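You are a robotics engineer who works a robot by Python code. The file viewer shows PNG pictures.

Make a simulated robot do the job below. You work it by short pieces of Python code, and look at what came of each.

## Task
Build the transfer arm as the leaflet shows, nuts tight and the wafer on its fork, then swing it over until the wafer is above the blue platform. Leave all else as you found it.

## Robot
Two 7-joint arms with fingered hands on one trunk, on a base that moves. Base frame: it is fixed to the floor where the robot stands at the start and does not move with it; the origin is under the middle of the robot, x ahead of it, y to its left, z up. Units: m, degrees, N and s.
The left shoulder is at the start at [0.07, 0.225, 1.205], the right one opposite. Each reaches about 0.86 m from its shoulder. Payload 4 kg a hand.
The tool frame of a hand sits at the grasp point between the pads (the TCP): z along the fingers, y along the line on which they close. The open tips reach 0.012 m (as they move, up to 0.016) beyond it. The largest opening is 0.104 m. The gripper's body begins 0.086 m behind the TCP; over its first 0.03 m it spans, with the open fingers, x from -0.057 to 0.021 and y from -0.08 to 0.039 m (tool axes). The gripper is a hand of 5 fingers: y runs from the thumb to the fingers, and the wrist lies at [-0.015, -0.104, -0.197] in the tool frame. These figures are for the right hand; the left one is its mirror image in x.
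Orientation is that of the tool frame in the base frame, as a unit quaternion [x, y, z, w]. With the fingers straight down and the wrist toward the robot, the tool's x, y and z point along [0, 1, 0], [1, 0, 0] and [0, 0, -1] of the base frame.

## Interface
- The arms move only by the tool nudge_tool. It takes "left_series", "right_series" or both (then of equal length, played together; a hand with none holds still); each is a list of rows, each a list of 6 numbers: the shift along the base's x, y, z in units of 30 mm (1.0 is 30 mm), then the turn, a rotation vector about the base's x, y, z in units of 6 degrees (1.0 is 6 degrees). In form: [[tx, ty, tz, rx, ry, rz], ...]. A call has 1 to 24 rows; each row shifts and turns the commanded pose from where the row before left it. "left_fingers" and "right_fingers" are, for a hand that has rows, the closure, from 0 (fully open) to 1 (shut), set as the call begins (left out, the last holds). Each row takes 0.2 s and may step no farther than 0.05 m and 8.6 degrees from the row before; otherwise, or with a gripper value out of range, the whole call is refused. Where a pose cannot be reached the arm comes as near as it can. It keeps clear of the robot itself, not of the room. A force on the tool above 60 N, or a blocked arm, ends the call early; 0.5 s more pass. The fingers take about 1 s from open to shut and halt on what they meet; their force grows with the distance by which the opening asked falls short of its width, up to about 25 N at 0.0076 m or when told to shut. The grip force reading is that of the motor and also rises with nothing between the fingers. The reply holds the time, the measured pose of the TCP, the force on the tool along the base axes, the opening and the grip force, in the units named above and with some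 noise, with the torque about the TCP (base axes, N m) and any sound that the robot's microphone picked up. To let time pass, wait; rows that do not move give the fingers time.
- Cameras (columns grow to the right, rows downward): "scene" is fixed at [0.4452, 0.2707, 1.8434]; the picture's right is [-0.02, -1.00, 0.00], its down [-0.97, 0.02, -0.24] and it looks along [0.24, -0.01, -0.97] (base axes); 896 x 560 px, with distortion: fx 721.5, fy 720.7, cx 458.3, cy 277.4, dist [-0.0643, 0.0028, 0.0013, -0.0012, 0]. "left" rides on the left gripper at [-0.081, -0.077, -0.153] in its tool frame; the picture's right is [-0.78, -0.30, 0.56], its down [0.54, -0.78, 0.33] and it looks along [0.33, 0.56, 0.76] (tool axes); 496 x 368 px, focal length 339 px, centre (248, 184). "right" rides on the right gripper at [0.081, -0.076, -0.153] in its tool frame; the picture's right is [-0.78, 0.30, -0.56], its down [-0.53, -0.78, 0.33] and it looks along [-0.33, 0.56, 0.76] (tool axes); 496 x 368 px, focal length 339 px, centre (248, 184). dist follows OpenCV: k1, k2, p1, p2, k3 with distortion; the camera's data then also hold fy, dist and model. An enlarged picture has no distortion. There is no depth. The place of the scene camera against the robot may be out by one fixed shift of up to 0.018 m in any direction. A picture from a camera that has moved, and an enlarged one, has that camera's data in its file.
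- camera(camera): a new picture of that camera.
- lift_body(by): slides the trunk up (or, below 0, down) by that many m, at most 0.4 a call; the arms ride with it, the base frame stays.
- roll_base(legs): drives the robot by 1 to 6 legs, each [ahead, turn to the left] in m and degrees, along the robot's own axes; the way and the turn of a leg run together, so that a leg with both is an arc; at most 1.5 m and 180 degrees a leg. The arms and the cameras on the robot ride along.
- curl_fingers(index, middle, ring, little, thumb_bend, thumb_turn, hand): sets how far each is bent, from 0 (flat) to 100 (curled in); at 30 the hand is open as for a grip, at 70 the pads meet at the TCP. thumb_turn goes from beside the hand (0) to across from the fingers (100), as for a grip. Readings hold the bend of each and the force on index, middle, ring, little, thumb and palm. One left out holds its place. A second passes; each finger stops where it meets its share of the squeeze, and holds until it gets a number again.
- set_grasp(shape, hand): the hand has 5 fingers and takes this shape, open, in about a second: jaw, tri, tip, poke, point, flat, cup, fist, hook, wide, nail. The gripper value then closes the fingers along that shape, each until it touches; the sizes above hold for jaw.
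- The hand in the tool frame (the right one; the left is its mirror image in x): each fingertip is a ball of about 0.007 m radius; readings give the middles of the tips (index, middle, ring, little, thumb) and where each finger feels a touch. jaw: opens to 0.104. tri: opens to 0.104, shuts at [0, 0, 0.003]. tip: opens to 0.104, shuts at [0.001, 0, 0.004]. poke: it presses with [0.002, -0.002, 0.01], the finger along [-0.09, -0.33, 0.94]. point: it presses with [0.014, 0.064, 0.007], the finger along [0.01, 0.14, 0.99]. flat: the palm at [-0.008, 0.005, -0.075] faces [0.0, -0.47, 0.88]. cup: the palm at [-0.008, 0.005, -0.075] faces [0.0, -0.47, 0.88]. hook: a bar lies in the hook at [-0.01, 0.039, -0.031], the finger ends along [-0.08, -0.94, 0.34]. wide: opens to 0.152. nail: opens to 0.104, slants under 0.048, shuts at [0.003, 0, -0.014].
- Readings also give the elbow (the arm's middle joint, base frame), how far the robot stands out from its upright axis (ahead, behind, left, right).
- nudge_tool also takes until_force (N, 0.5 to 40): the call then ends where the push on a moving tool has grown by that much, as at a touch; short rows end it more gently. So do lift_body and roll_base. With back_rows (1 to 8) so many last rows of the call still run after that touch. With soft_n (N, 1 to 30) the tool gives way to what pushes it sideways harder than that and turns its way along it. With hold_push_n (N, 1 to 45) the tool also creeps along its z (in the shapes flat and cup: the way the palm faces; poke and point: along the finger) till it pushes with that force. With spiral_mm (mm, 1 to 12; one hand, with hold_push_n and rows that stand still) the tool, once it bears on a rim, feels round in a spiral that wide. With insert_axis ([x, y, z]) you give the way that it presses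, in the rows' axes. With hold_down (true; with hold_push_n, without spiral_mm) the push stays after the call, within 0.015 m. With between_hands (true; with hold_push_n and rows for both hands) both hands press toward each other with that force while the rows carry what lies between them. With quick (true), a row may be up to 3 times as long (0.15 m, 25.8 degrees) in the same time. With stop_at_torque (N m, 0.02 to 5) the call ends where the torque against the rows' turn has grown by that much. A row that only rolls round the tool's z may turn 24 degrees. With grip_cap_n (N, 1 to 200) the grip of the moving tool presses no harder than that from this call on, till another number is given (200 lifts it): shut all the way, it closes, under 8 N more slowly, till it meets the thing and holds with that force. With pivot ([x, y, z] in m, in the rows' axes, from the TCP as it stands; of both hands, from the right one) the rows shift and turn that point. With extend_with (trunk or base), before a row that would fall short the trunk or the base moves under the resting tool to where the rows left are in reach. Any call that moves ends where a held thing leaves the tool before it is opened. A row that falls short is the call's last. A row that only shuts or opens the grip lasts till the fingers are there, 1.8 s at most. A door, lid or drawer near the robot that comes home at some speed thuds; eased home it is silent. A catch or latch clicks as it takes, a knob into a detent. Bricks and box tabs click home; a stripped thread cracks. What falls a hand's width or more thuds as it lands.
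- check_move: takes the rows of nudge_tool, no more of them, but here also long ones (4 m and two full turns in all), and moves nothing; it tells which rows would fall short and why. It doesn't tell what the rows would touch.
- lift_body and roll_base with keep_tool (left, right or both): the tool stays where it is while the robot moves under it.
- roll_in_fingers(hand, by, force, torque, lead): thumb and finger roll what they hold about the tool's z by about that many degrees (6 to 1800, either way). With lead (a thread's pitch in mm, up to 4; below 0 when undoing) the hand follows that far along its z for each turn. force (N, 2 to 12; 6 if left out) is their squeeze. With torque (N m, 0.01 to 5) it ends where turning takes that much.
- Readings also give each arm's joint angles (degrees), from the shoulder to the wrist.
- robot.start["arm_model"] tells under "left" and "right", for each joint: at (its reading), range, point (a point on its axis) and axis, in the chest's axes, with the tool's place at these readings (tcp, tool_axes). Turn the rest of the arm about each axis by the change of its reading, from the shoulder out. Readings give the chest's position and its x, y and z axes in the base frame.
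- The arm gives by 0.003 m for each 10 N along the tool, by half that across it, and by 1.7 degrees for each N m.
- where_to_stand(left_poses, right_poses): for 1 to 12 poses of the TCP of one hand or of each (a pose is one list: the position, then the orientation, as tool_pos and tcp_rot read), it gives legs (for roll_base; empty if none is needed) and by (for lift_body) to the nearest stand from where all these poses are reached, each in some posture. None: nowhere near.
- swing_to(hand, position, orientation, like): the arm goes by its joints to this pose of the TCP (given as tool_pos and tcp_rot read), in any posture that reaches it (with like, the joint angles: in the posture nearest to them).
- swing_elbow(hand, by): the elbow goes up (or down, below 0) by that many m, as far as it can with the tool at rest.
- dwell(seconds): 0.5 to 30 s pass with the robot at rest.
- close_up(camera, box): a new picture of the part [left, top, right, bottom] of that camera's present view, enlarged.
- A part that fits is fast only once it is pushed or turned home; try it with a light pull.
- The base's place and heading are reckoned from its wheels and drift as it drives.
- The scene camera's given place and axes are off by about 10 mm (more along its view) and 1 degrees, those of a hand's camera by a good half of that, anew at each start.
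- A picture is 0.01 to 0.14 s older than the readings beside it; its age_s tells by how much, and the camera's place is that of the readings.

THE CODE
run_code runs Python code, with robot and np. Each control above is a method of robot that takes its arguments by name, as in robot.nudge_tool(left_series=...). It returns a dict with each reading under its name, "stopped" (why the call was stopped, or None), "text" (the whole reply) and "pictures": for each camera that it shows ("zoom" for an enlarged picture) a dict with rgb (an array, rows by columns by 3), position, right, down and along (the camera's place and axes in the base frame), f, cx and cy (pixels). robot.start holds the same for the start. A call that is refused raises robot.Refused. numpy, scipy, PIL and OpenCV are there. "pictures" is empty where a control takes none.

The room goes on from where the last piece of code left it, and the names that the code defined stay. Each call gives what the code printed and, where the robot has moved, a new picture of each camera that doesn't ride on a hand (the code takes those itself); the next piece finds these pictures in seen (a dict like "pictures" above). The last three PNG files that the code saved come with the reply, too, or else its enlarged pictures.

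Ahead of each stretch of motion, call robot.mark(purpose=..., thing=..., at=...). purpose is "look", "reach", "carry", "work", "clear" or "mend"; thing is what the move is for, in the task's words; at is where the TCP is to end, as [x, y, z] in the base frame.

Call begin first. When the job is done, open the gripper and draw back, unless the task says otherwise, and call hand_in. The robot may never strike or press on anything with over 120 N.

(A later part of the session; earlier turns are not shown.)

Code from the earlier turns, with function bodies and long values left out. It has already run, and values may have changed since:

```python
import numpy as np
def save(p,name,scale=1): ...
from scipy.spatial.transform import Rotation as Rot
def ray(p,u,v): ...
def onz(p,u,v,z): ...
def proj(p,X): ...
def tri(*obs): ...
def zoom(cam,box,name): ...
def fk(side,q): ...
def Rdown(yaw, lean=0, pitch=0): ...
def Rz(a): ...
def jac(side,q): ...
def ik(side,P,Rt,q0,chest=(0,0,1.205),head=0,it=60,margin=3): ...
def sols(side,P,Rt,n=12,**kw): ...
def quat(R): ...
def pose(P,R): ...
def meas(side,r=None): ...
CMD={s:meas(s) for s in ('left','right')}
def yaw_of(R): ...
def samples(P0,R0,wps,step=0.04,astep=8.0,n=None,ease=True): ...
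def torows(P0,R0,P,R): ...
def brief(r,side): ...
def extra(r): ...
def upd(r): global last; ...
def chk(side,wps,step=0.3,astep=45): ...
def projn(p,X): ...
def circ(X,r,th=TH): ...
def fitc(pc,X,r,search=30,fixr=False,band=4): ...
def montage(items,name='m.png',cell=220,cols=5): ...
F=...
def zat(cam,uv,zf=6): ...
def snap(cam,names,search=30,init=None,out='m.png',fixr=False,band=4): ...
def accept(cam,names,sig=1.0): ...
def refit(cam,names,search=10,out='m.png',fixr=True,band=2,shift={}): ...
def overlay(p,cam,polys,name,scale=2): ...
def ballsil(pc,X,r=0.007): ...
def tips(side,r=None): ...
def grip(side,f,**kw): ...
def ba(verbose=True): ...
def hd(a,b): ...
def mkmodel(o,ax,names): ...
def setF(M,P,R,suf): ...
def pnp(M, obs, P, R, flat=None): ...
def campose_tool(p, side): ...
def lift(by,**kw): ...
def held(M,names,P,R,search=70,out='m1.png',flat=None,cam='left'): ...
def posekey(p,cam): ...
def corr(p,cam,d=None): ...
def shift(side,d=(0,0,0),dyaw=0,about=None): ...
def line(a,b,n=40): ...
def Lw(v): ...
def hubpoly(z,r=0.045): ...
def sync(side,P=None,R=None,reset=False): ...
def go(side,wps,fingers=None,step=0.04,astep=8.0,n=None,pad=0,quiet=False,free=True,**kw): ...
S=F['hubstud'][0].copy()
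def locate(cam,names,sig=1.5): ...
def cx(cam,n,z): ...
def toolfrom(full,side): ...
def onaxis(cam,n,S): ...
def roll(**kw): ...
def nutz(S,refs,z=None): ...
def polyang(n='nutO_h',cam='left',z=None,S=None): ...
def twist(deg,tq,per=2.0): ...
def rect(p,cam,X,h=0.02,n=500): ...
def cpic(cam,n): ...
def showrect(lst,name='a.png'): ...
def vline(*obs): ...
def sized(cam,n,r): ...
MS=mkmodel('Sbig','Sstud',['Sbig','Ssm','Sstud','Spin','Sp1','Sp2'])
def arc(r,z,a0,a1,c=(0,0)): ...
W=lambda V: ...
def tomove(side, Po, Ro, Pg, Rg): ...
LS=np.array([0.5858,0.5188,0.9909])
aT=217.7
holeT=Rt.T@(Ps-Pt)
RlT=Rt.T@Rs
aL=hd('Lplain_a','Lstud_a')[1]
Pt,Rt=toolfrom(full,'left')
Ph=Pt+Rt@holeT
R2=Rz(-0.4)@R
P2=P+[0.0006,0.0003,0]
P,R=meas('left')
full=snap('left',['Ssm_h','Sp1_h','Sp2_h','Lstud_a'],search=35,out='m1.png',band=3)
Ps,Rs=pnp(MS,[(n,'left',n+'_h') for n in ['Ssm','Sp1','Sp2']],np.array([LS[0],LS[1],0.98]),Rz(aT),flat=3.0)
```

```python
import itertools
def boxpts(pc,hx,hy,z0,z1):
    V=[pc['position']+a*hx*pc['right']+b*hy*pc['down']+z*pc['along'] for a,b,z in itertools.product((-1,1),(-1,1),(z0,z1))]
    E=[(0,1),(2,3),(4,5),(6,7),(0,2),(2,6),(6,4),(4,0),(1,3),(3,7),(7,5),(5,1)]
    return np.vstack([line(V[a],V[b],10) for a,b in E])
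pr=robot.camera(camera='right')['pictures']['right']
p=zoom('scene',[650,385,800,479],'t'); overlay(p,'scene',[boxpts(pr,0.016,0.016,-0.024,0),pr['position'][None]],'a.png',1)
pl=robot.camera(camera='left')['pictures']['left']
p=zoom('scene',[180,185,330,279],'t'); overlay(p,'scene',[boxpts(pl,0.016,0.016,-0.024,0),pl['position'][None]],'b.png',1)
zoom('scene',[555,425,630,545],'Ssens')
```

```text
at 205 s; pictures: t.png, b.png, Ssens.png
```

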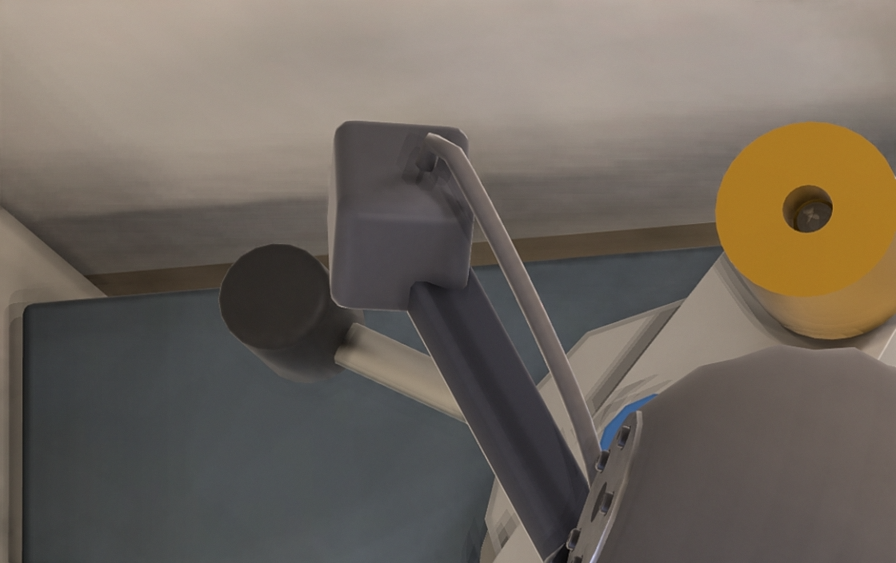

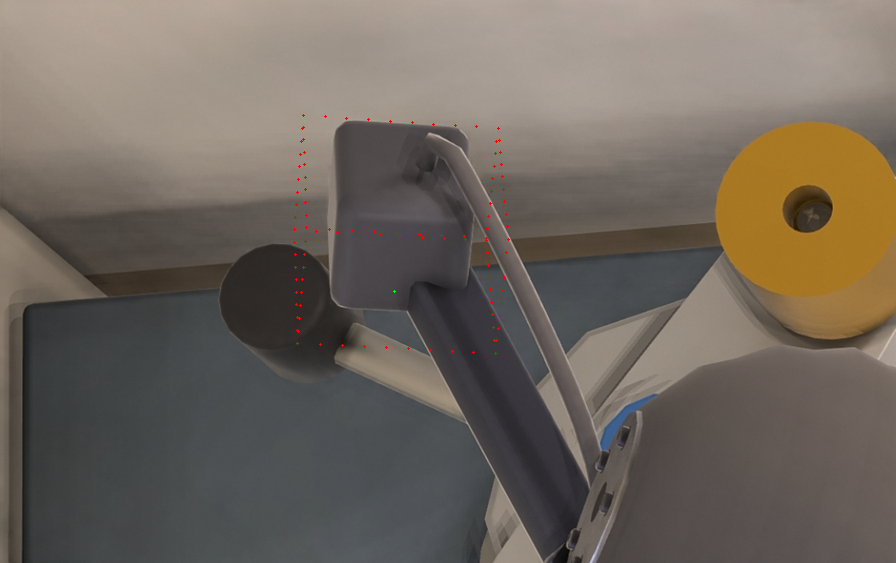

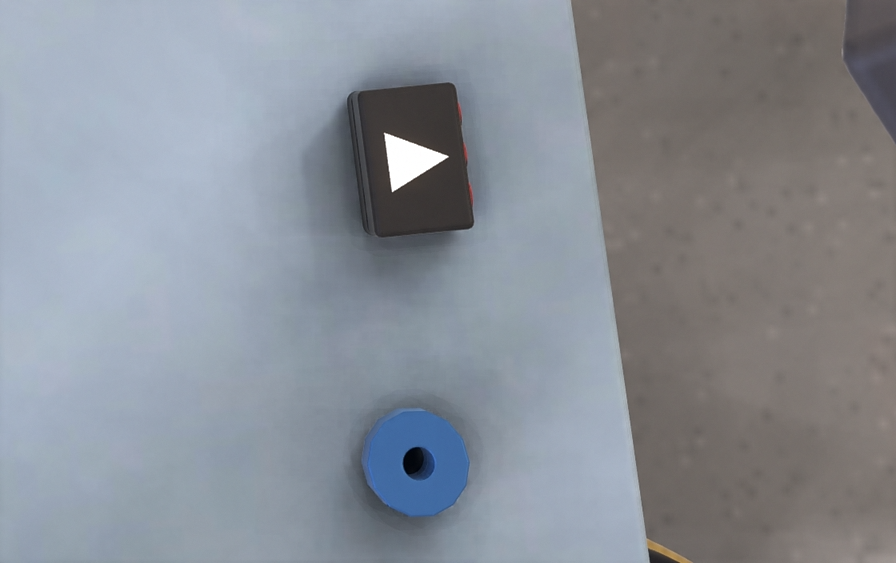

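```python
NC=F['nutC'][0].copy(); print(NC)
P,R=CMD['left']
t=chk('left',[([P[0],P[1],1.025],Rdown(126)),([0.47,0.33,1.03],Rdown(75)),([NC[0],NC[1],0.94],Rdown(20)),([NC[0],NC[1],0.872],Rdown(20)),([0.5,0.4,1.03],Rdown(60)),([LS[0],LS[1],1.0],Rdown(75)),([LS[0],LS[1],1.0],Rdown(0))])
r=go('left',[([P[0],P[1],1.02],Rdown(125))],step=0.02,quiet=True)
robot.mark(purpose='reach',thing='nut',at=[NC[0],NC[1],0.873])
r=go('left',[([0.49,0.36,1.03],Rdown(80)),([NC[0]+0.003,NC[1]+0.005,0.94],Rdown(20))],step=0.045,astep=8.4)
r=upd(robot.set_grasp(shape='tip',hand='left')); brief(r,'left'); sync('left')
full=snap('left',['nutC','bolt4'],search=30,out='m1.png',band=3); save(full,'b.png',2)
setF(MS,np.array([LS[0],LS[1],0.9808]),Rz(217.4),'_a')
snap('scene',['Lstud_a','Sstud_a','Spin_a','Sp1_a','Sp2_a','Ssm_a','cw1','knob'],search=4,out='m2.png',band=2,fixr=True)
for n in ['Lstud_a','Sstud_a','Spin_a','Sp1_a','Sp2_a','cw1']: print(n,cx('scene',n,F[n][0][2]),F[n][0])
```

```text
[0.3469 0.107  0.873 ]
11 rows: every row is in reach
left fingertips at the last pose, as now bent (base frame): [[0.624, 0.513, 0.997], [0.624, 0.53, 0.997], [0.625, 0.546, 1.0], [0.626, 0.562, 1.013], [0.546, 0.52, 0.997]]
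t=209.5 stop=None left P=[0.3494 0.1117 0.9397] yaw=19.7 tilt=0.3 F=[-0.5, -0.3, 0.0] M=[-0.02, 0.01, 0.01] gap=0.0619 gf=0.0 ff=[0.0, 0.1, 0.0, 0.0, 0.0, 0.0]
   q=[51.8, 34.4, -101.5, 130.7, 12.1, -105.7, 116.5] elbow=[0.2902, 0.3945, 1.1646] chest=[-0.0007, -0.0001, 1.3446]
t=210.4 stop=None left P=[0.3496 0.1116 0.9401] yaw=19.7 tilt=0.3 F=[-0.3, -0.2, 0.0] M=[-0.01, 0.01, -0.02] gap=0.0966 gf=0.0 ff=[0.0, 0.1, 0.0, 0.1, 0.0, 0.0]
   q=[51.8, 34.5, -101.4, 130.8, 12.1, -105.7, 116.5] elbow=[0.2904, 0.3965, 1.1666] chest=[-0.0009, -0.0005, 1.3446]
Lstud_a [0.5856 0.5183 0.9909] [0.5858 0.5189 0.9909]
Sstud_a [0.5054 0.457  1.003 ] [0.5064 0.4581 1.003 ]
Spin_a [0.4896 0.4567 0.9899] [0.4904 0.4575 0.9899]
Sp1_a [0.5425 0.4981 0.9868] [0.5432 0.4988 0.9868]
Sp2_a [0.5546 0.4822 0.9868] [0.5553 0.4829 0.9868]
cw1 [0.7188 0.4343 0.9965] [0.7187 0.4337 0.9965]
at 216 s; pictures: scene, m1.png, b.png, m2.png
```

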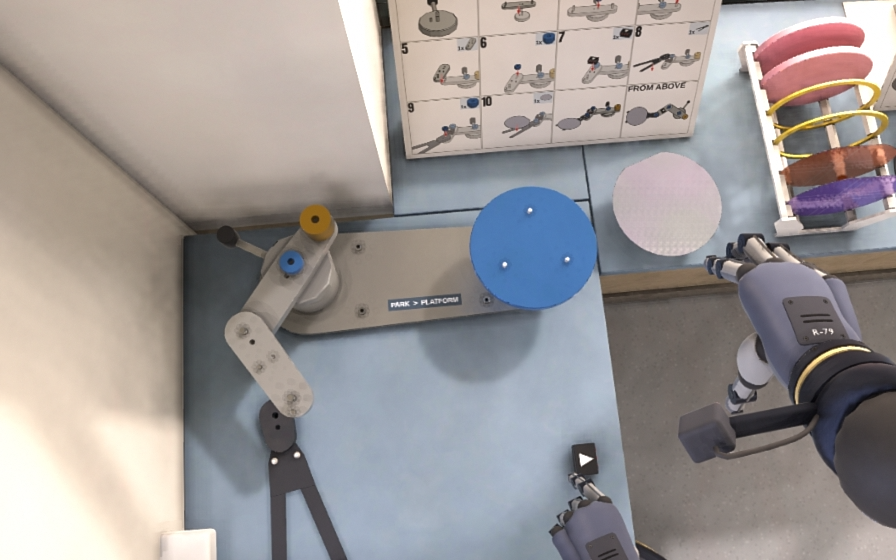

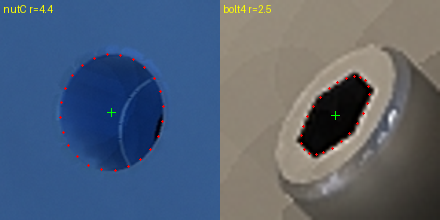

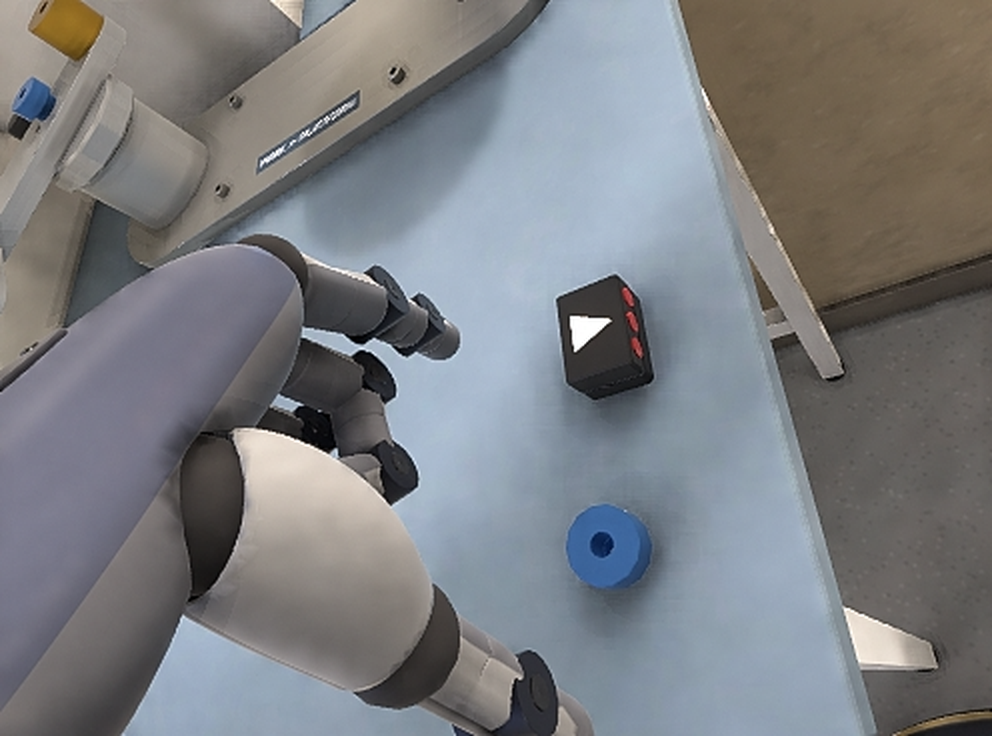

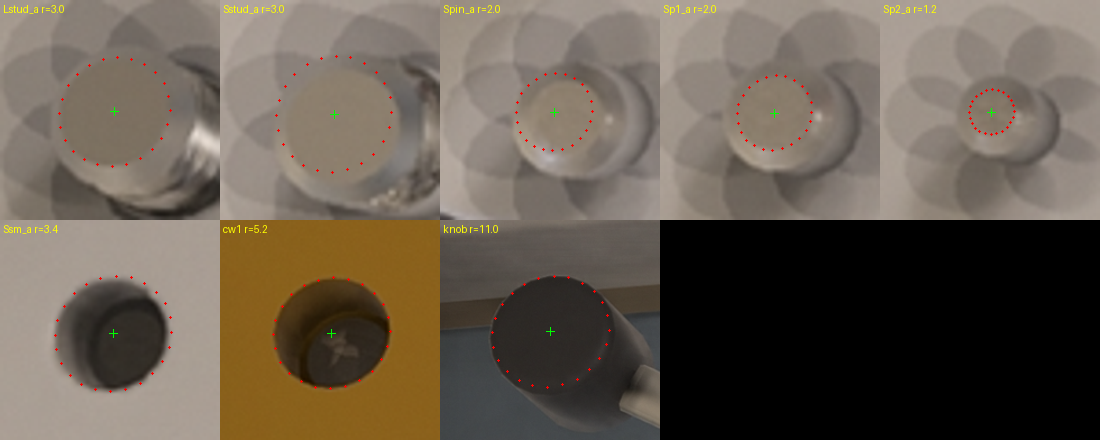

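```python
zoom('left',[262,128,345,206],'L3sens')
accept('left',['nutC','bolt4'],1.5); ba(['nutC'])
for n in ['Lstud_a','Sstud_a','Spin_a','Sp1_a','Sp2_a','cw1']: F[n][0]=cx('scene',n,F[n][0][2])
LS=F['Lstud_a'][0].copy(); NC=F['nutC'][0].copy(); Rg=Rdown(20); G=NC+Rg@np.array([0.0003,-0.0003,0])
r=go('left',[([G[0],G[1],0.887],Rg)],fingers=0.6,step=0.015,pad=1)
r=go('left',[([G[0],G[1],0.8722],Rg)],step=0.005,until_force=3)
r=grip('left',1.0,grip_cap_n=10); print(r.get('left_touch'))
robot.mark(purpose='carry',thing='nut',at=[LS[0],LS[1],1.003])
Rg=Rdown(72)
r=go('left',[([G[0]+0.004,G[1]+0.006,0.925],Rdown(22)),([0.48,0.33,1.025],Rdown(50)),([LS[0]-0.008,LS[1]-0.035,1.02],Rg)],step=0.042,pad=1)
P,R=meas('left'); F['nut_h']=[P+R@np.array([-0.0003,0.0005,-0.001]),0.0044]; F['nutO_h']=[F['nut_h'][0].copy(),0.0135]
full=snap('left',['nut_h','nutO_h','Lstud_a','nut1','cw1','knob'],search=25,out='m1.png',band=3); save(full,'b.png',2)
```

```text
rms px 0.48 cost 26.6 n 116 worst [('left', 'knob', 95, 2.2), ('scene', 'knob', 2, 1.3), ('left', 'Lsm', 64, 1.2), ('left', 'knob', 89, 1.1)]
scene [ 1.  13.1 16.1] [ 0.01  0.14 -0.06] +- [1.9 2.  1.9] [0.12 0.11 0.09]
left [ 4.5 -0.1  0.9] [ 0.21 -0.36 -0.62] +- [0.9 0.6 1.2] [0.08 0.08 0.08]
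right [-8.4 -5.6  9.2] [-0.05  0.34  0.18] +- [1.6 1.6 1.5] [0.19 0.18 0.13]
nutC      [0.347  0.1079 0.8732] [0.6 0.6 1.4]
t=220.3 stop=None left P=[0.3466 0.1068 0.8864] yaw=20.2 tilt=0.2 F=[0.4, -0.5, -0.1] M=[-0.02, -0.01, 0.01] gap=0.0375 gf=0.1 ff=[0.0, 0.1, 0.0, 0.0, 0.1, 0.0]
   q=[47.6, 32.8, -104.7, 122.8, 6.9, -100.0, 118.7] elbow=[0.279, 0.3818, 1.1479] chest=[-0.0007, -0.0004, 1.3438]
t=221.4 stop=None left P=[0.3467 0.1062 0.8708] yaw=20.2 tilt=0.2 F=[-0.1, 0.7, -0.8] M=[-0.02, 0.01, 0.02] gap=0.0394 gf=0.0 ff=[0.0, 0.0, 0.0, 0.1, 0.0, 0.1]
   q=[46.3, 32.7, -105.3, 120.5, 5.1, -97.9, 119.3] elbow=[0.2768, 0.3868, 1.1407] chest=[-0.0007, -0.0004, 1.3438]
t=222.9 stop=None left P=[0.3469 0.1062 0.871 ] yaw=20.2 tilt=0.2 F=[0.1, -0.5, -0.4] M=[0.0, -0.01, 0.02] gap=0.0212 gf=10.1 ff=[9.4, 0.0, 0.0, 0.0, 9.4, 0.1]
   q=[46.3, 32.7, -105.3, 120.5, 5.1, -97.9, 119.3] elbow=[0.2768, 0.3868, 1.1407] chest=[-0.0008, -0.0004, 1.3438]
   tips [[-0.0002, 0.0165, 0.0035], [0.0077, -0.0036, -0.0528], [0.0253, -0.0071, -0.0613], [0.0368, -0.0069, -0.0657], [-0.0002, -0.0195, 0.0024]]
[[0.0001, 0.0127, 0.0039], None, None, None, [0.0004, -0.014, 0.0026]]
t=226.4 stop=None left P=[0.5773 0.4862 1.0221] yaw=72.3 tilt=0.3 F=[-0.7, 0.2, 0.3] M=[0.02, 0.01, -0.02] gap=0.0212 gf=9.6 ff=[9.4, 0.0, 0.2, 0.1, 9.4, 0.0]
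   q=[64.7, 58.6, -75.2, 83.4, 40.9, -86.9, 100.2] elbow=[0.2411, 0.4973, 1.2726] chest=[0.0006, 0.0, 1.3444]
   touch [[0.0002, 0.0126, 0.0036], None, None, None, [0.0001, -0.0141, 0.0031]]
at 226 s; pictures: scene, L3sens.png, m1.png, b.png
```

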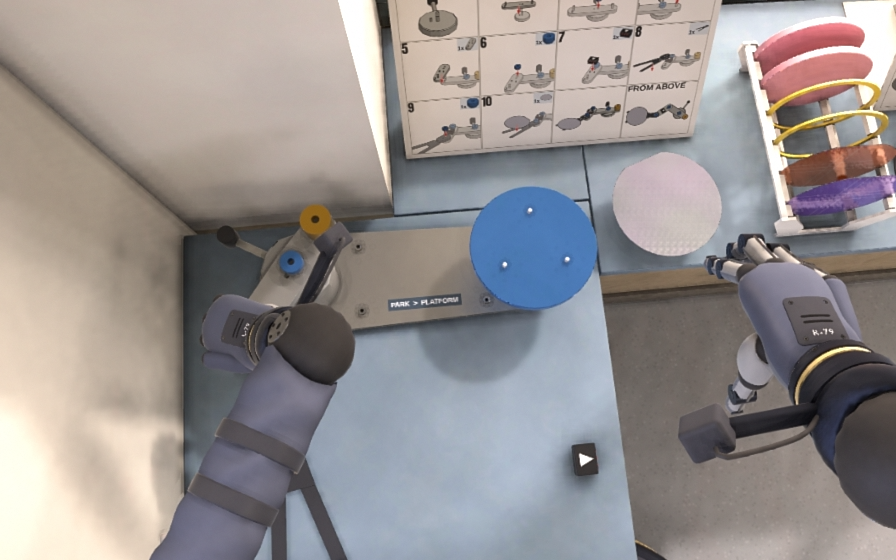

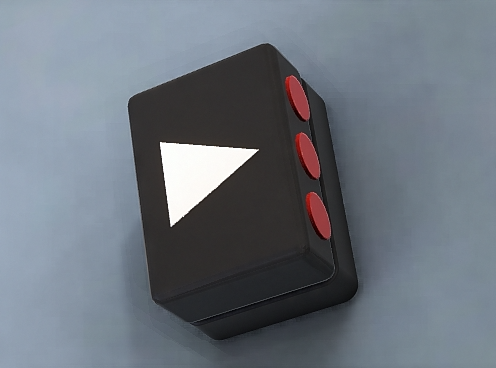

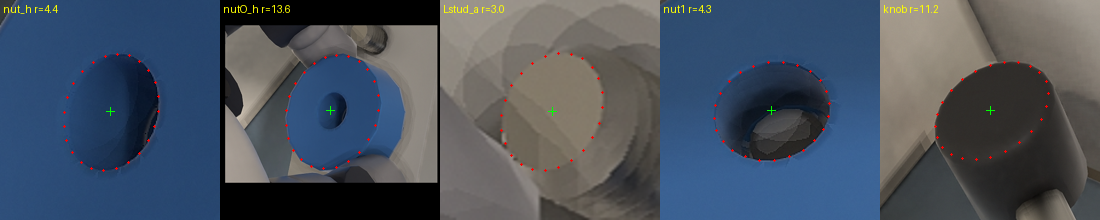

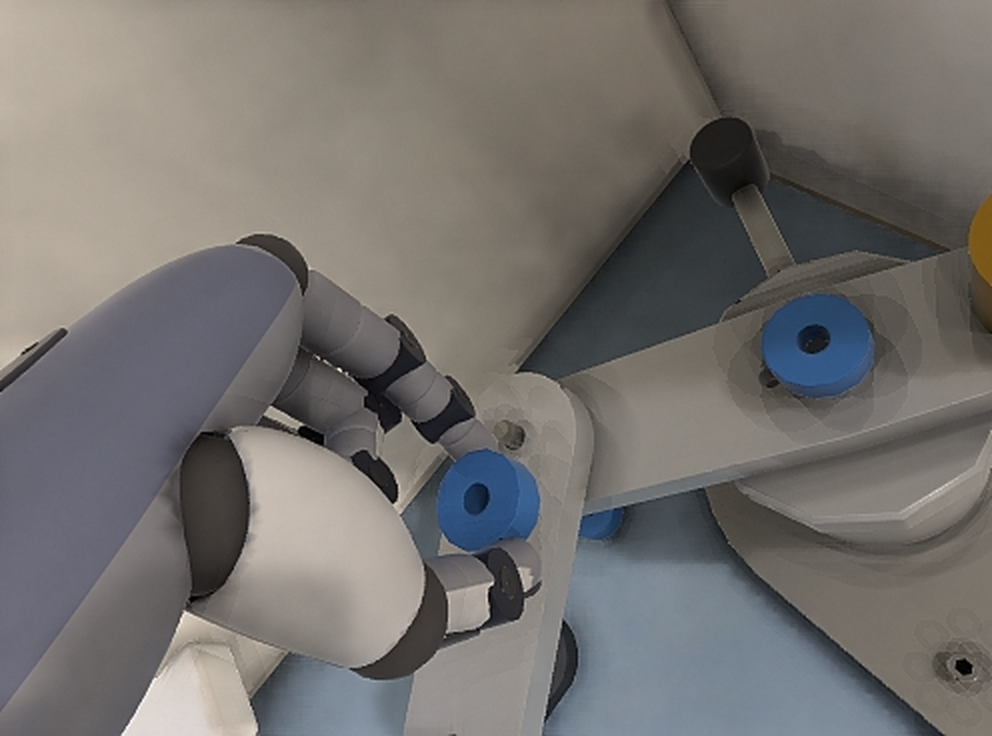

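```python
locate('left',['Lstud_a','nut1','knob'])
Pt,Rt=toolfrom(full,'left'); zt=Pt[2]+0.0016
N1=cx('left','nut_h',zt);N2=cx('left','nutO_h',zt); LSv=cx('left','Lstud_a',0.9909); print(Pt,CMD['left'][0],N1,N2,sized('left','nutO_h',0.01365),LSv,Rt.T@(N1-Pt))
nutT=Rt.T@((N1+N2)/2-Pt); d=LSv-(N1+N2)/2; P,R=CMD['left']
r=go('left',[([P[0]+0.7*d[0],P[1]+0.7*d[1],P[2]-0.003],R),([P[0]+d[0],P[1]+d[1],P[2]+(1.0125-zt)],R)],step=0.015,pad=1)
P,R=meas('left'); F['nut_h'][0]=P+R@nutT; F['nutO_h'][0]=F['nut_h'][0].copy()
full=snap('left',['nut_h','nutO_h','nut1','knob'],search=25,out='m1.png',band=3)
locate('left',['nut1','knob']); Pt,Rt=toolfrom(full,'left'); X=Pt+Rt@nutT; print(X,LSv,CMD['left'][0]+CMD['left'][1]@nutT)
```

```text
locate [0.16 0.6  0.32] [-0.02  0.01 -0.02] [ 0.4  1.9 -0.5 -0.9  0.5  0.1]
[0.5777 0.4848 1.0221] [0.5775 0.4836 1.0205] [0.577  0.4846 1.0237] [0.5768 0.4848 1.0237] [0.5761 0.486  1.0219] [0.5857 0.5184 0.9909] [ 0.0007 -0.0005 -0.0016]
t=227.5 stop=None left P=[0.5878 0.518  1.0095] yaw=72.3 tilt=0.4 F=[-0.8, 0.0, 0.4] M=[-0.02, -0.01, 0.01] gap=0.0212 gf=9.5 ff=[9.4, 0.0, 0.1, 0.1, 9.4, 0.0]
   q=[65.9, 58.3, -77.8, 76.3, 42.0, -80.9, 96.9] elbow=[0.2453, 0.4951, 1.2691] chest=[0.0002, -0.0003, 1.3434]
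   touch [[0.0001, 0.0134, 0.0045], None, None, None, [-0.0004, -0.0142, 0.0037]]
locate [-0.98  0.03  0.54] [ 0.   -0.01  0.  ] [-0.2  0.   0.3  0. ]
[0.5874 0.5174 1.0097] [0.5857 0.5184 0.9909] [0.5859 0.5173 1.0109]
at 228 s; pictures: scene, m1.png
```

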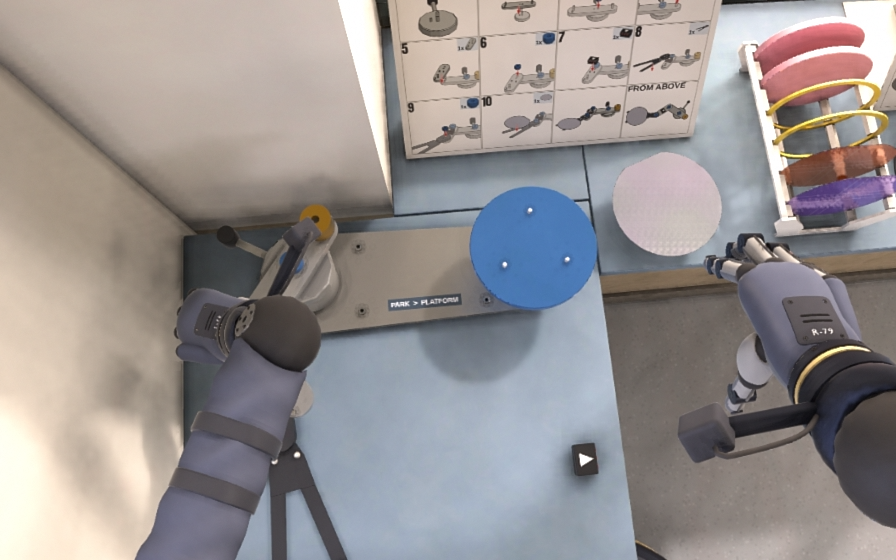

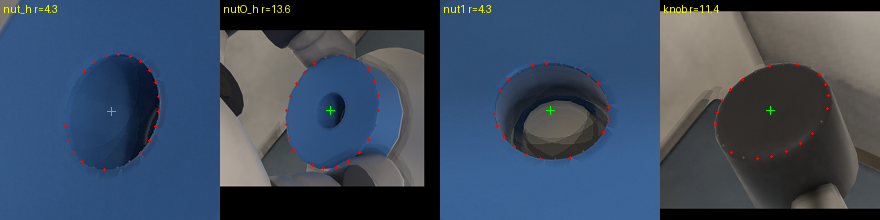

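```python
p=zoom('left',[210,205,310,305],'t')
nutT=np.array([0.0002,-0.001,-0.0026]); X=Pt+Rt@nutT; print(X,Pt)
overlay(p,'left',[circ([LSv[0],LSv[1],0.981],0.0236),circ(X,0.01365),circ([LSv[0],LSv[1],0.967],0.024),circ(X-[0,0,0.012],0.014)],'a.png',2)
```

```text
[0.5877 0.5166 1.0107] [0.5882 0.5175 1.0081]
at 228 s; pictures: t.png, a.png
```

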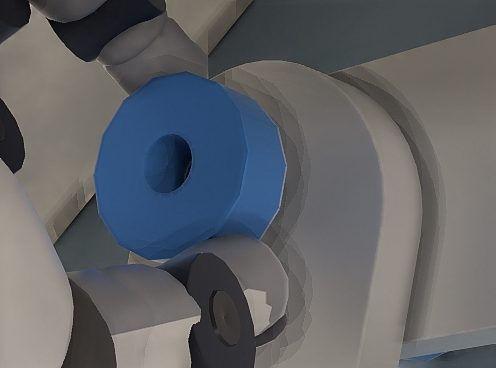

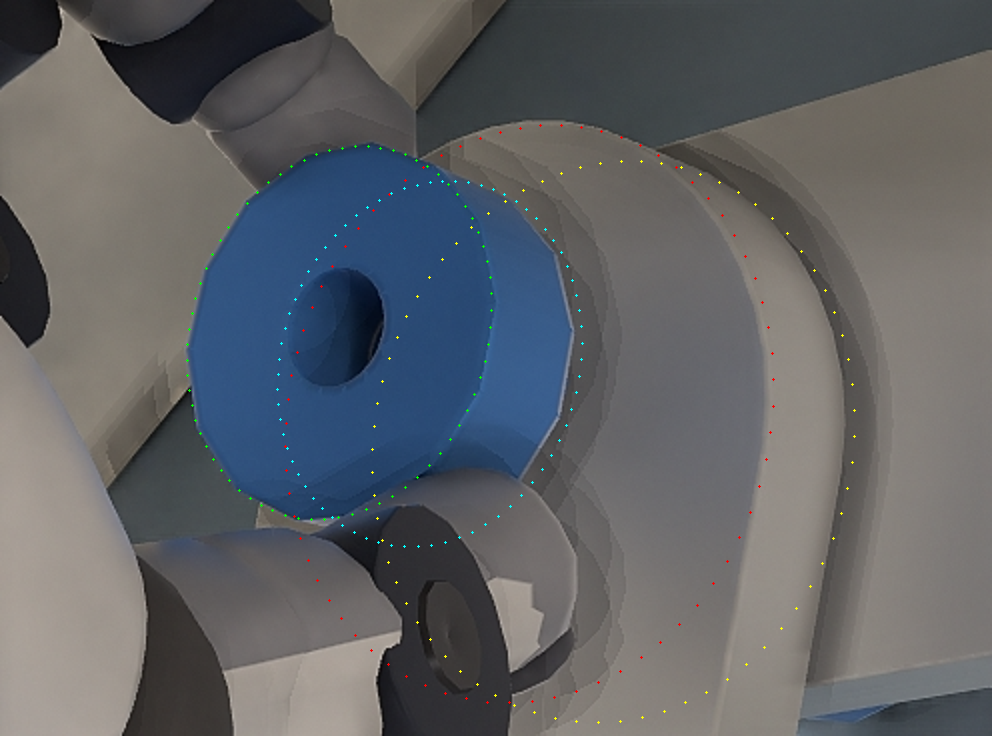

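```python
P,R=CMD['left']; P2=P+[-0.0021,0.0018,0]
r=go('left',[(P2+[0,0,-0.0005],R)],n=1,pad=1,quiet=True,free=False)
r=go('left',[([P2[0],P2[1],0.995],R)],step=0.002,until_force=2.5)
nutz(LSv,['nut1','knob'],z=meas('left')[0][2]+0.0026)
```

```text
t=229.9 stop=stopped in row 7 (left hand): the force on the tool changed by as much as was asked; the commanded pose now lies on the row's line, as far along as the tool got left P=[0.5852 0.5184 1.0015] yaw=72.4 tilt=0.3 F=[0.3, -0.4, 0.2] M=[0.0, 0.0, -0.02] gap=0.0211 gf=9.9 ff=[9.7, 0.1, 0.0, 0.0, 9.9, 0.1]
   q=[64.9, 58.4, -77.7, 76.2, 41.6, -80.1, 97.3] elbow=[0.2418, 0.4979, 1.2654] chest=[0.0001, -0.0005, 1.3433]
   touch [[-0.0004, 0.0123, 0.0038], None, None, None, [0.0002, -0.0148, 0.0034]]
locate [-1.3  -0.17 -0.08] [ 0.01 -0.01 -0.  ] [-0.1  0.2 -0.  -0.8]
nut top (np.float64(1.0023261193470479), np.float64(0.29930267376962383)) (np.float64(1.0022817068929295), np.float64(0.2709206225379921)) tool [0.5864 0.5192 1.    ]
at 230 s; pictures: scene, m1.png, b.png
```

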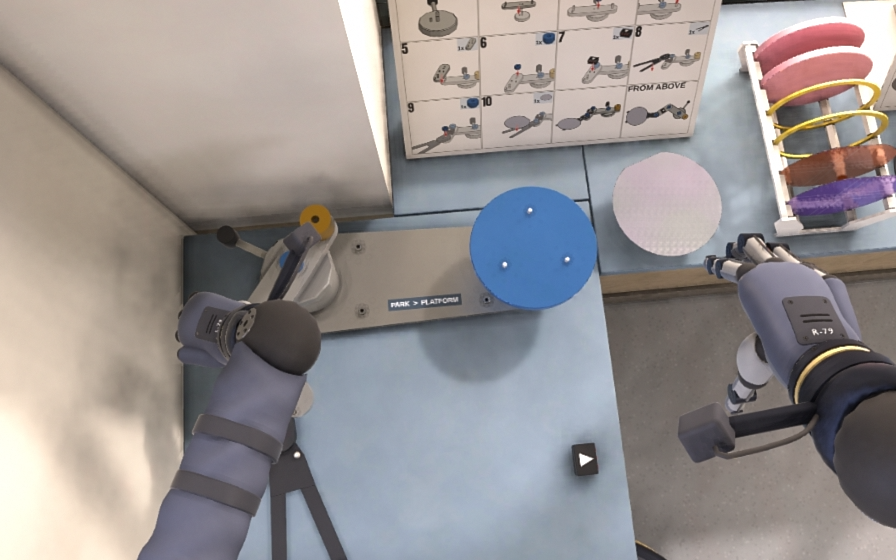

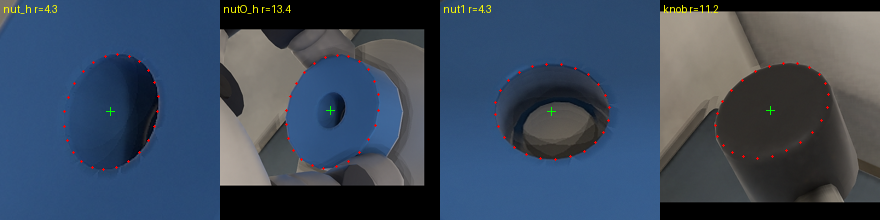

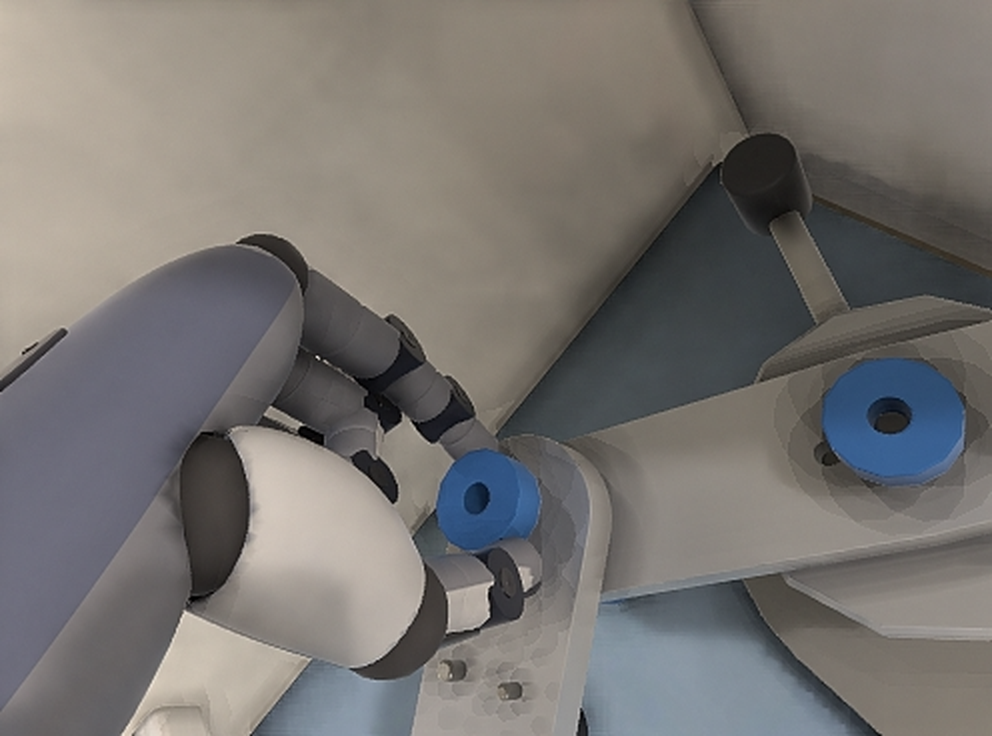

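```python
robot.mark(purpose='work',thing='nut',at=[LSv[0],LSv[1],0.997])
r=roll(by=1100,lead=1.0,torque=0.08,force=6); print(r['text'].split('\n')[-4:])
nutz(LSv,['nut1','knob'],z=0.999)
```

```text
t=285.4 stop=the twist at the wrist rose to the torque asked for left P=[0.5843 0.52   0.9985] yaw=72.4 tilt=0.3 F=[0.3, -0.1, 0.3] M=[-0.02, 0.0, 0.03] gap=0.027 gf=0.1 ff=[0.0, 0.0, 0.0, 0.1, 0.1, 0.0]
   q=[64.6, 58.2, -77.8, 75.9, 41.5, -79.8, 97.4] elbow=[0.2447, 0.4946, 1.2653] chest=[0.0002, -0.0005, 1.3434]
   [('fingers rolled', 1068.0), ('strokes', 28)]
['chest axes: [[1.0, 0.0002, -0.0003], [-0.0002, 1.0, -0.0001], [0.0003, 0.0001, 1.0]]', 'fingers rolled: 1068.0', 'strokes: 28', 'stopped: the twist at the wrist rose to the torque asked for']
locate [-0.42 -0.45  0.5 ] [ 0.01 -0.    0.  ] [-0.2 -0.1  0.5 -0. ]
nut top (np.float64(0.9981911144299911), np.float64(0.049148042457103074)) (np.float64(0.9981522078756209), np.float64(0.03956777049833295)) tool [0.586  0.5189 0.998 ]
at 285 s; pictures: scene, m1.png, b.png
```

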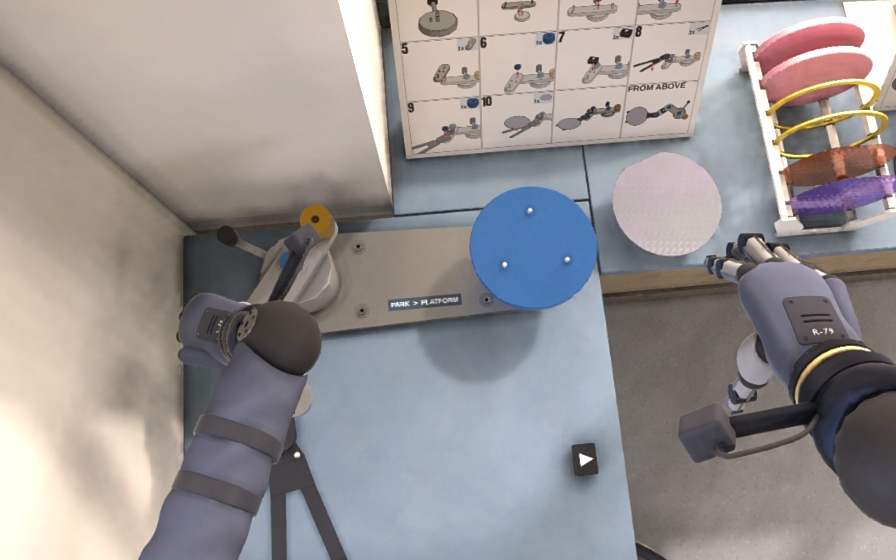

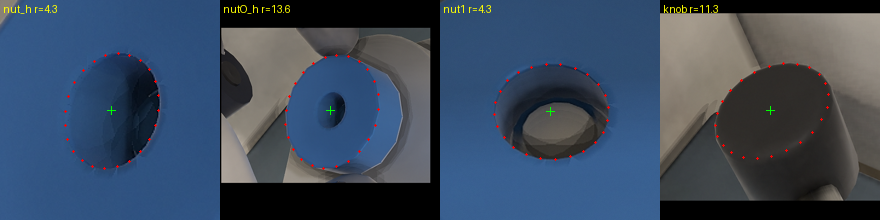

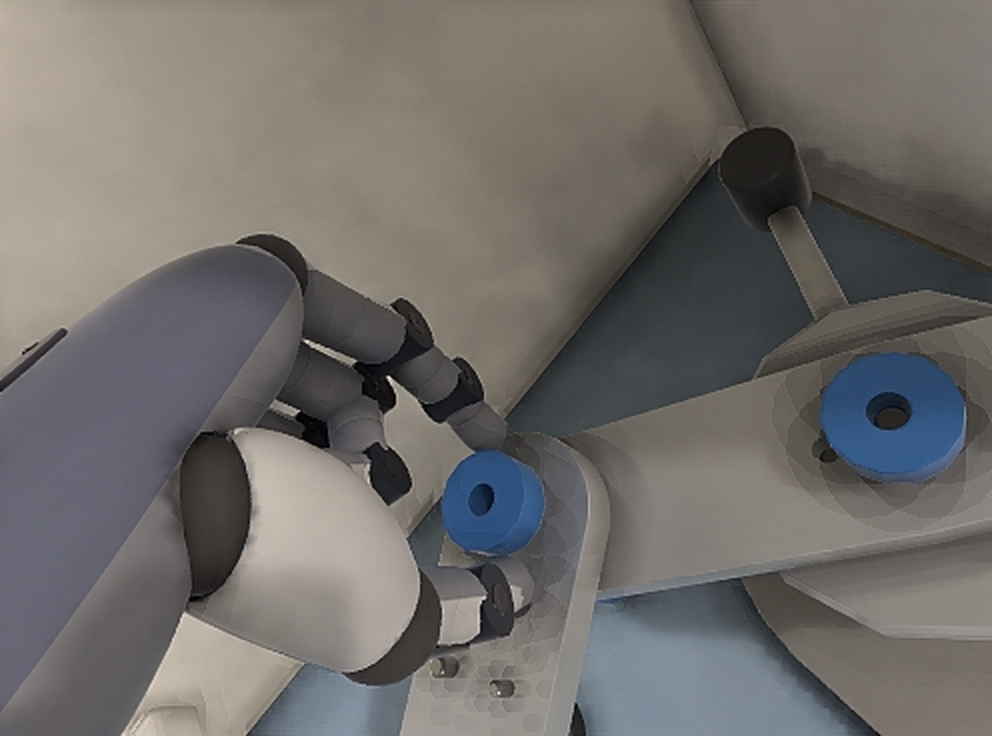

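```python
def tighten(Sx,ztop,yaw,refs,deg=-52,tq=0.35):
    Pt,Rt=toolfrom(robot.camera(camera='left')['pictures']['left'],'left'); CMD['left']=((Pt+CMD['left'][0])/2,CMD['left'][1])
    Rg=Rdown(yaw); G=Sx-0.0006*Rg[:,1]
    go('left',[([G[0],G[1],ztop+0.024],Rg)],step=0.013,quiet=True)
    r=upd(robot.set_grasp(shape='tri',hand='left')); sync('left')
    go('left',[([G[0],G[1],ztop+0.012],Rg)],fingers=0.56,step=0.004,grip_cap_n=200,quiet=True)
    go('left',[([G[0],G[1],ztop-0.001],Rg)],step=0.006,until_force=3)
    r=grip('left',1.0); print(r.get('left_touch'))
    nutz(Sx,refs,z=ztop); p0=cpic('left','nutO_h')
    r=twist(deg,tq)
    nutz(Sx,refs,z=ztop); p1=cpic('left','nutO_h'); XN=np.array([Sx[0],Sx[1],ztop]); showrect([(p0,'left',XN),(p1,'left',XN)])
    return p1
p1=tighten(LSv,0.998,76,['nut1'])
```

```text
t=289.9 stop=None left P=[0.5848 0.5181 0.9975] yaw=76.3 tilt=0.2 F=[-1.0, -0.3, -0.5] M=[0.01, 0.01, -0.03] gap=0.0468 gf=0.0 ff=[0.1, 0.1, 0.0, 0.1, 0.1, 0.1]
   q=[64.3, 56.7, -76.5, 74.1, 41.6, -82.4, 99.7] elbow=[0.2473, 0.4921, 1.2585] chest=[0.0002, -0.0003, 1.3434]
t=291.8 stop=None left P=[0.585  0.5183 0.9971] yaw=76.3 tilt=0.2 F=[-0.7, 0.1, 0.5] M=[0.0, 0.0, 0.0] gap=0.0199 gf=18.1 ff=[7.6, 9.7, 0.1, 0.0, 15.7, 0.0]
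   q=[64.3, 56.6, -76.5, 74.0, 41.5, -82.3, 99.7] elbow=[0.2473, 0.4921, 1.2585] chest=[0.0001, -0.0002, 1.3434]
   tips [[-0.0096, 0.0152, 0.0043], [0.0084, 0.0171, 0.0041], [0.0253, -0.0064, -0.0601], [0.0356, -0.0074, -0.0672], [-0.0012, -0.0173, 0.004]]
[[-0.0062, 0.0118, 0.0035], [0.006, 0.013, 0.0045], None, None, [0.0003, -0.0144, 0.0032]]
locate [ 0.39 -0.3  -0.18] [ 0.    0.01 -0.  ] [ 0.1 -0. ]
nut top (np.float64(0.9979217448011029), np.float64(0.017551722045984184)) (np.float64(0.9979878357218344), np.float64(0.03045024242985777)) tool [0.5868 0.5181 0.9968]
Traceback (most recent call last):
  File "code87", line 13, in <module>
    p1=tighten(LSv,0.998,76,['nut1'])
  File "code87", line 10, in tighten
    r=twist(deg,tq)
  File "code59", line 15, in twist
    r=upd(robot.nudge_tool(left_series=rows,stop_at_torque=tq)); brief(r,'left'); extra(r); print('  turned',yaw_of(meas('left')[1])-y0,r.get('left_touch'))
          ~~~~~~~~~~~~~~~~^^^^^^^^^^^^^^^^^^^^^^^^^^^^^^^^^^^^
Refused: the rows must be a list of 1 to 24 entries
at 292 s; pictures: scene, m1.png, b.png
```

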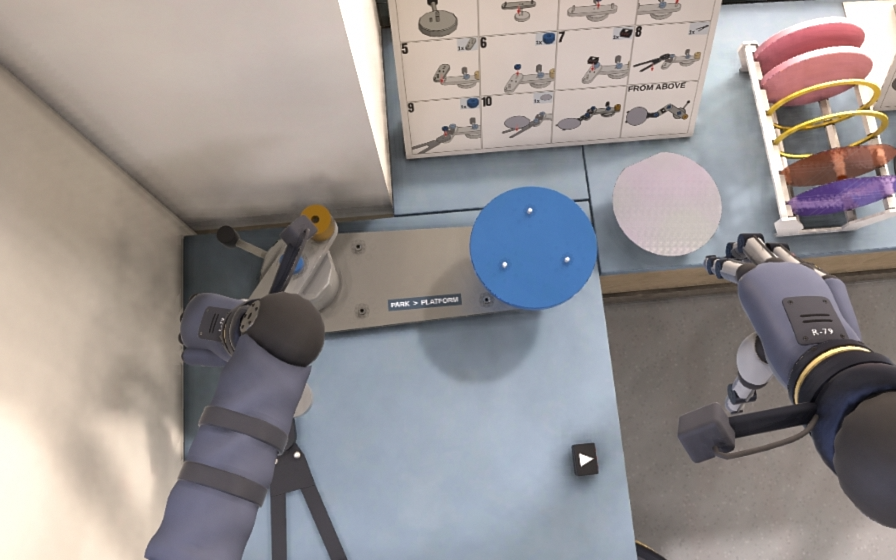

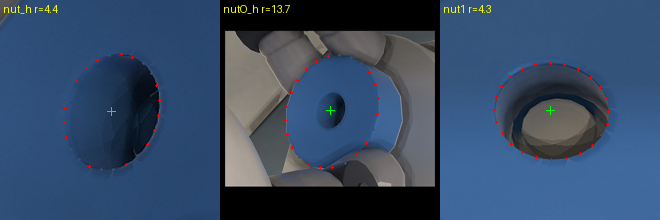

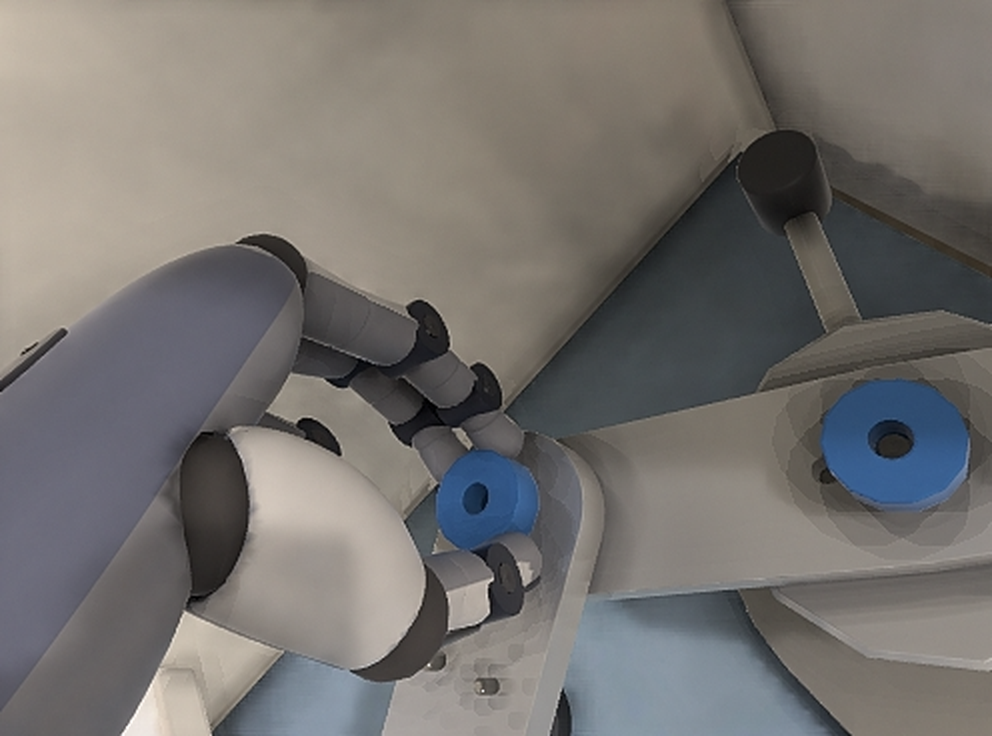

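```python
p0=cpic('left','nutO_h')
r=twist(-48,0.35)
nutz(LSv,['nut1'],z=0.998); p1=cpic('left','nutO_h'); XN=np.array([LSv[0],LSv[1],0.998]); showrect([(p0,'left',XN),(p1,'left',XN)])
```

```text
t=298.6 stop=None left P=[0.5847 0.5185 0.9975] yaw=28.4 tilt=0.2 F=[-1.7, 1.4, -0.1] M=[0.0, -0.01, 0.27] gap=0.0173 gf=24.5 ff=[11.7, 14.9, 0.0, 0.0, 24.8, 0.0]
   q=[61.6, 69.0, -78.1, 81.3, 50.7, -48.7, 56.6] elbow=[0.1893, 0.523, 1.2815] chest=[-0.0002, 0.0009, 1.3441]
  turned -47.92619179868467 [[-0.0069, 0.0108, 0.0033], [0.0059, 0.0119, 0.0049], None, None, [0.0, -0.014, 0.0028]]
locate [-0.41 -0.64 -0.01] [ 0.01 -0.01 -0.  ] [-0.1 -0.1]
nut top (np.float64(0.99811762778969), np.float64(0.23379336045951313)) (np.float64(0.9980594056582056), np.float64(0.2326081848017433)) tool [0.5869 0.5183 0.9972]
at 299 s; pictures: scene, m1.png, b.png, a.png
```

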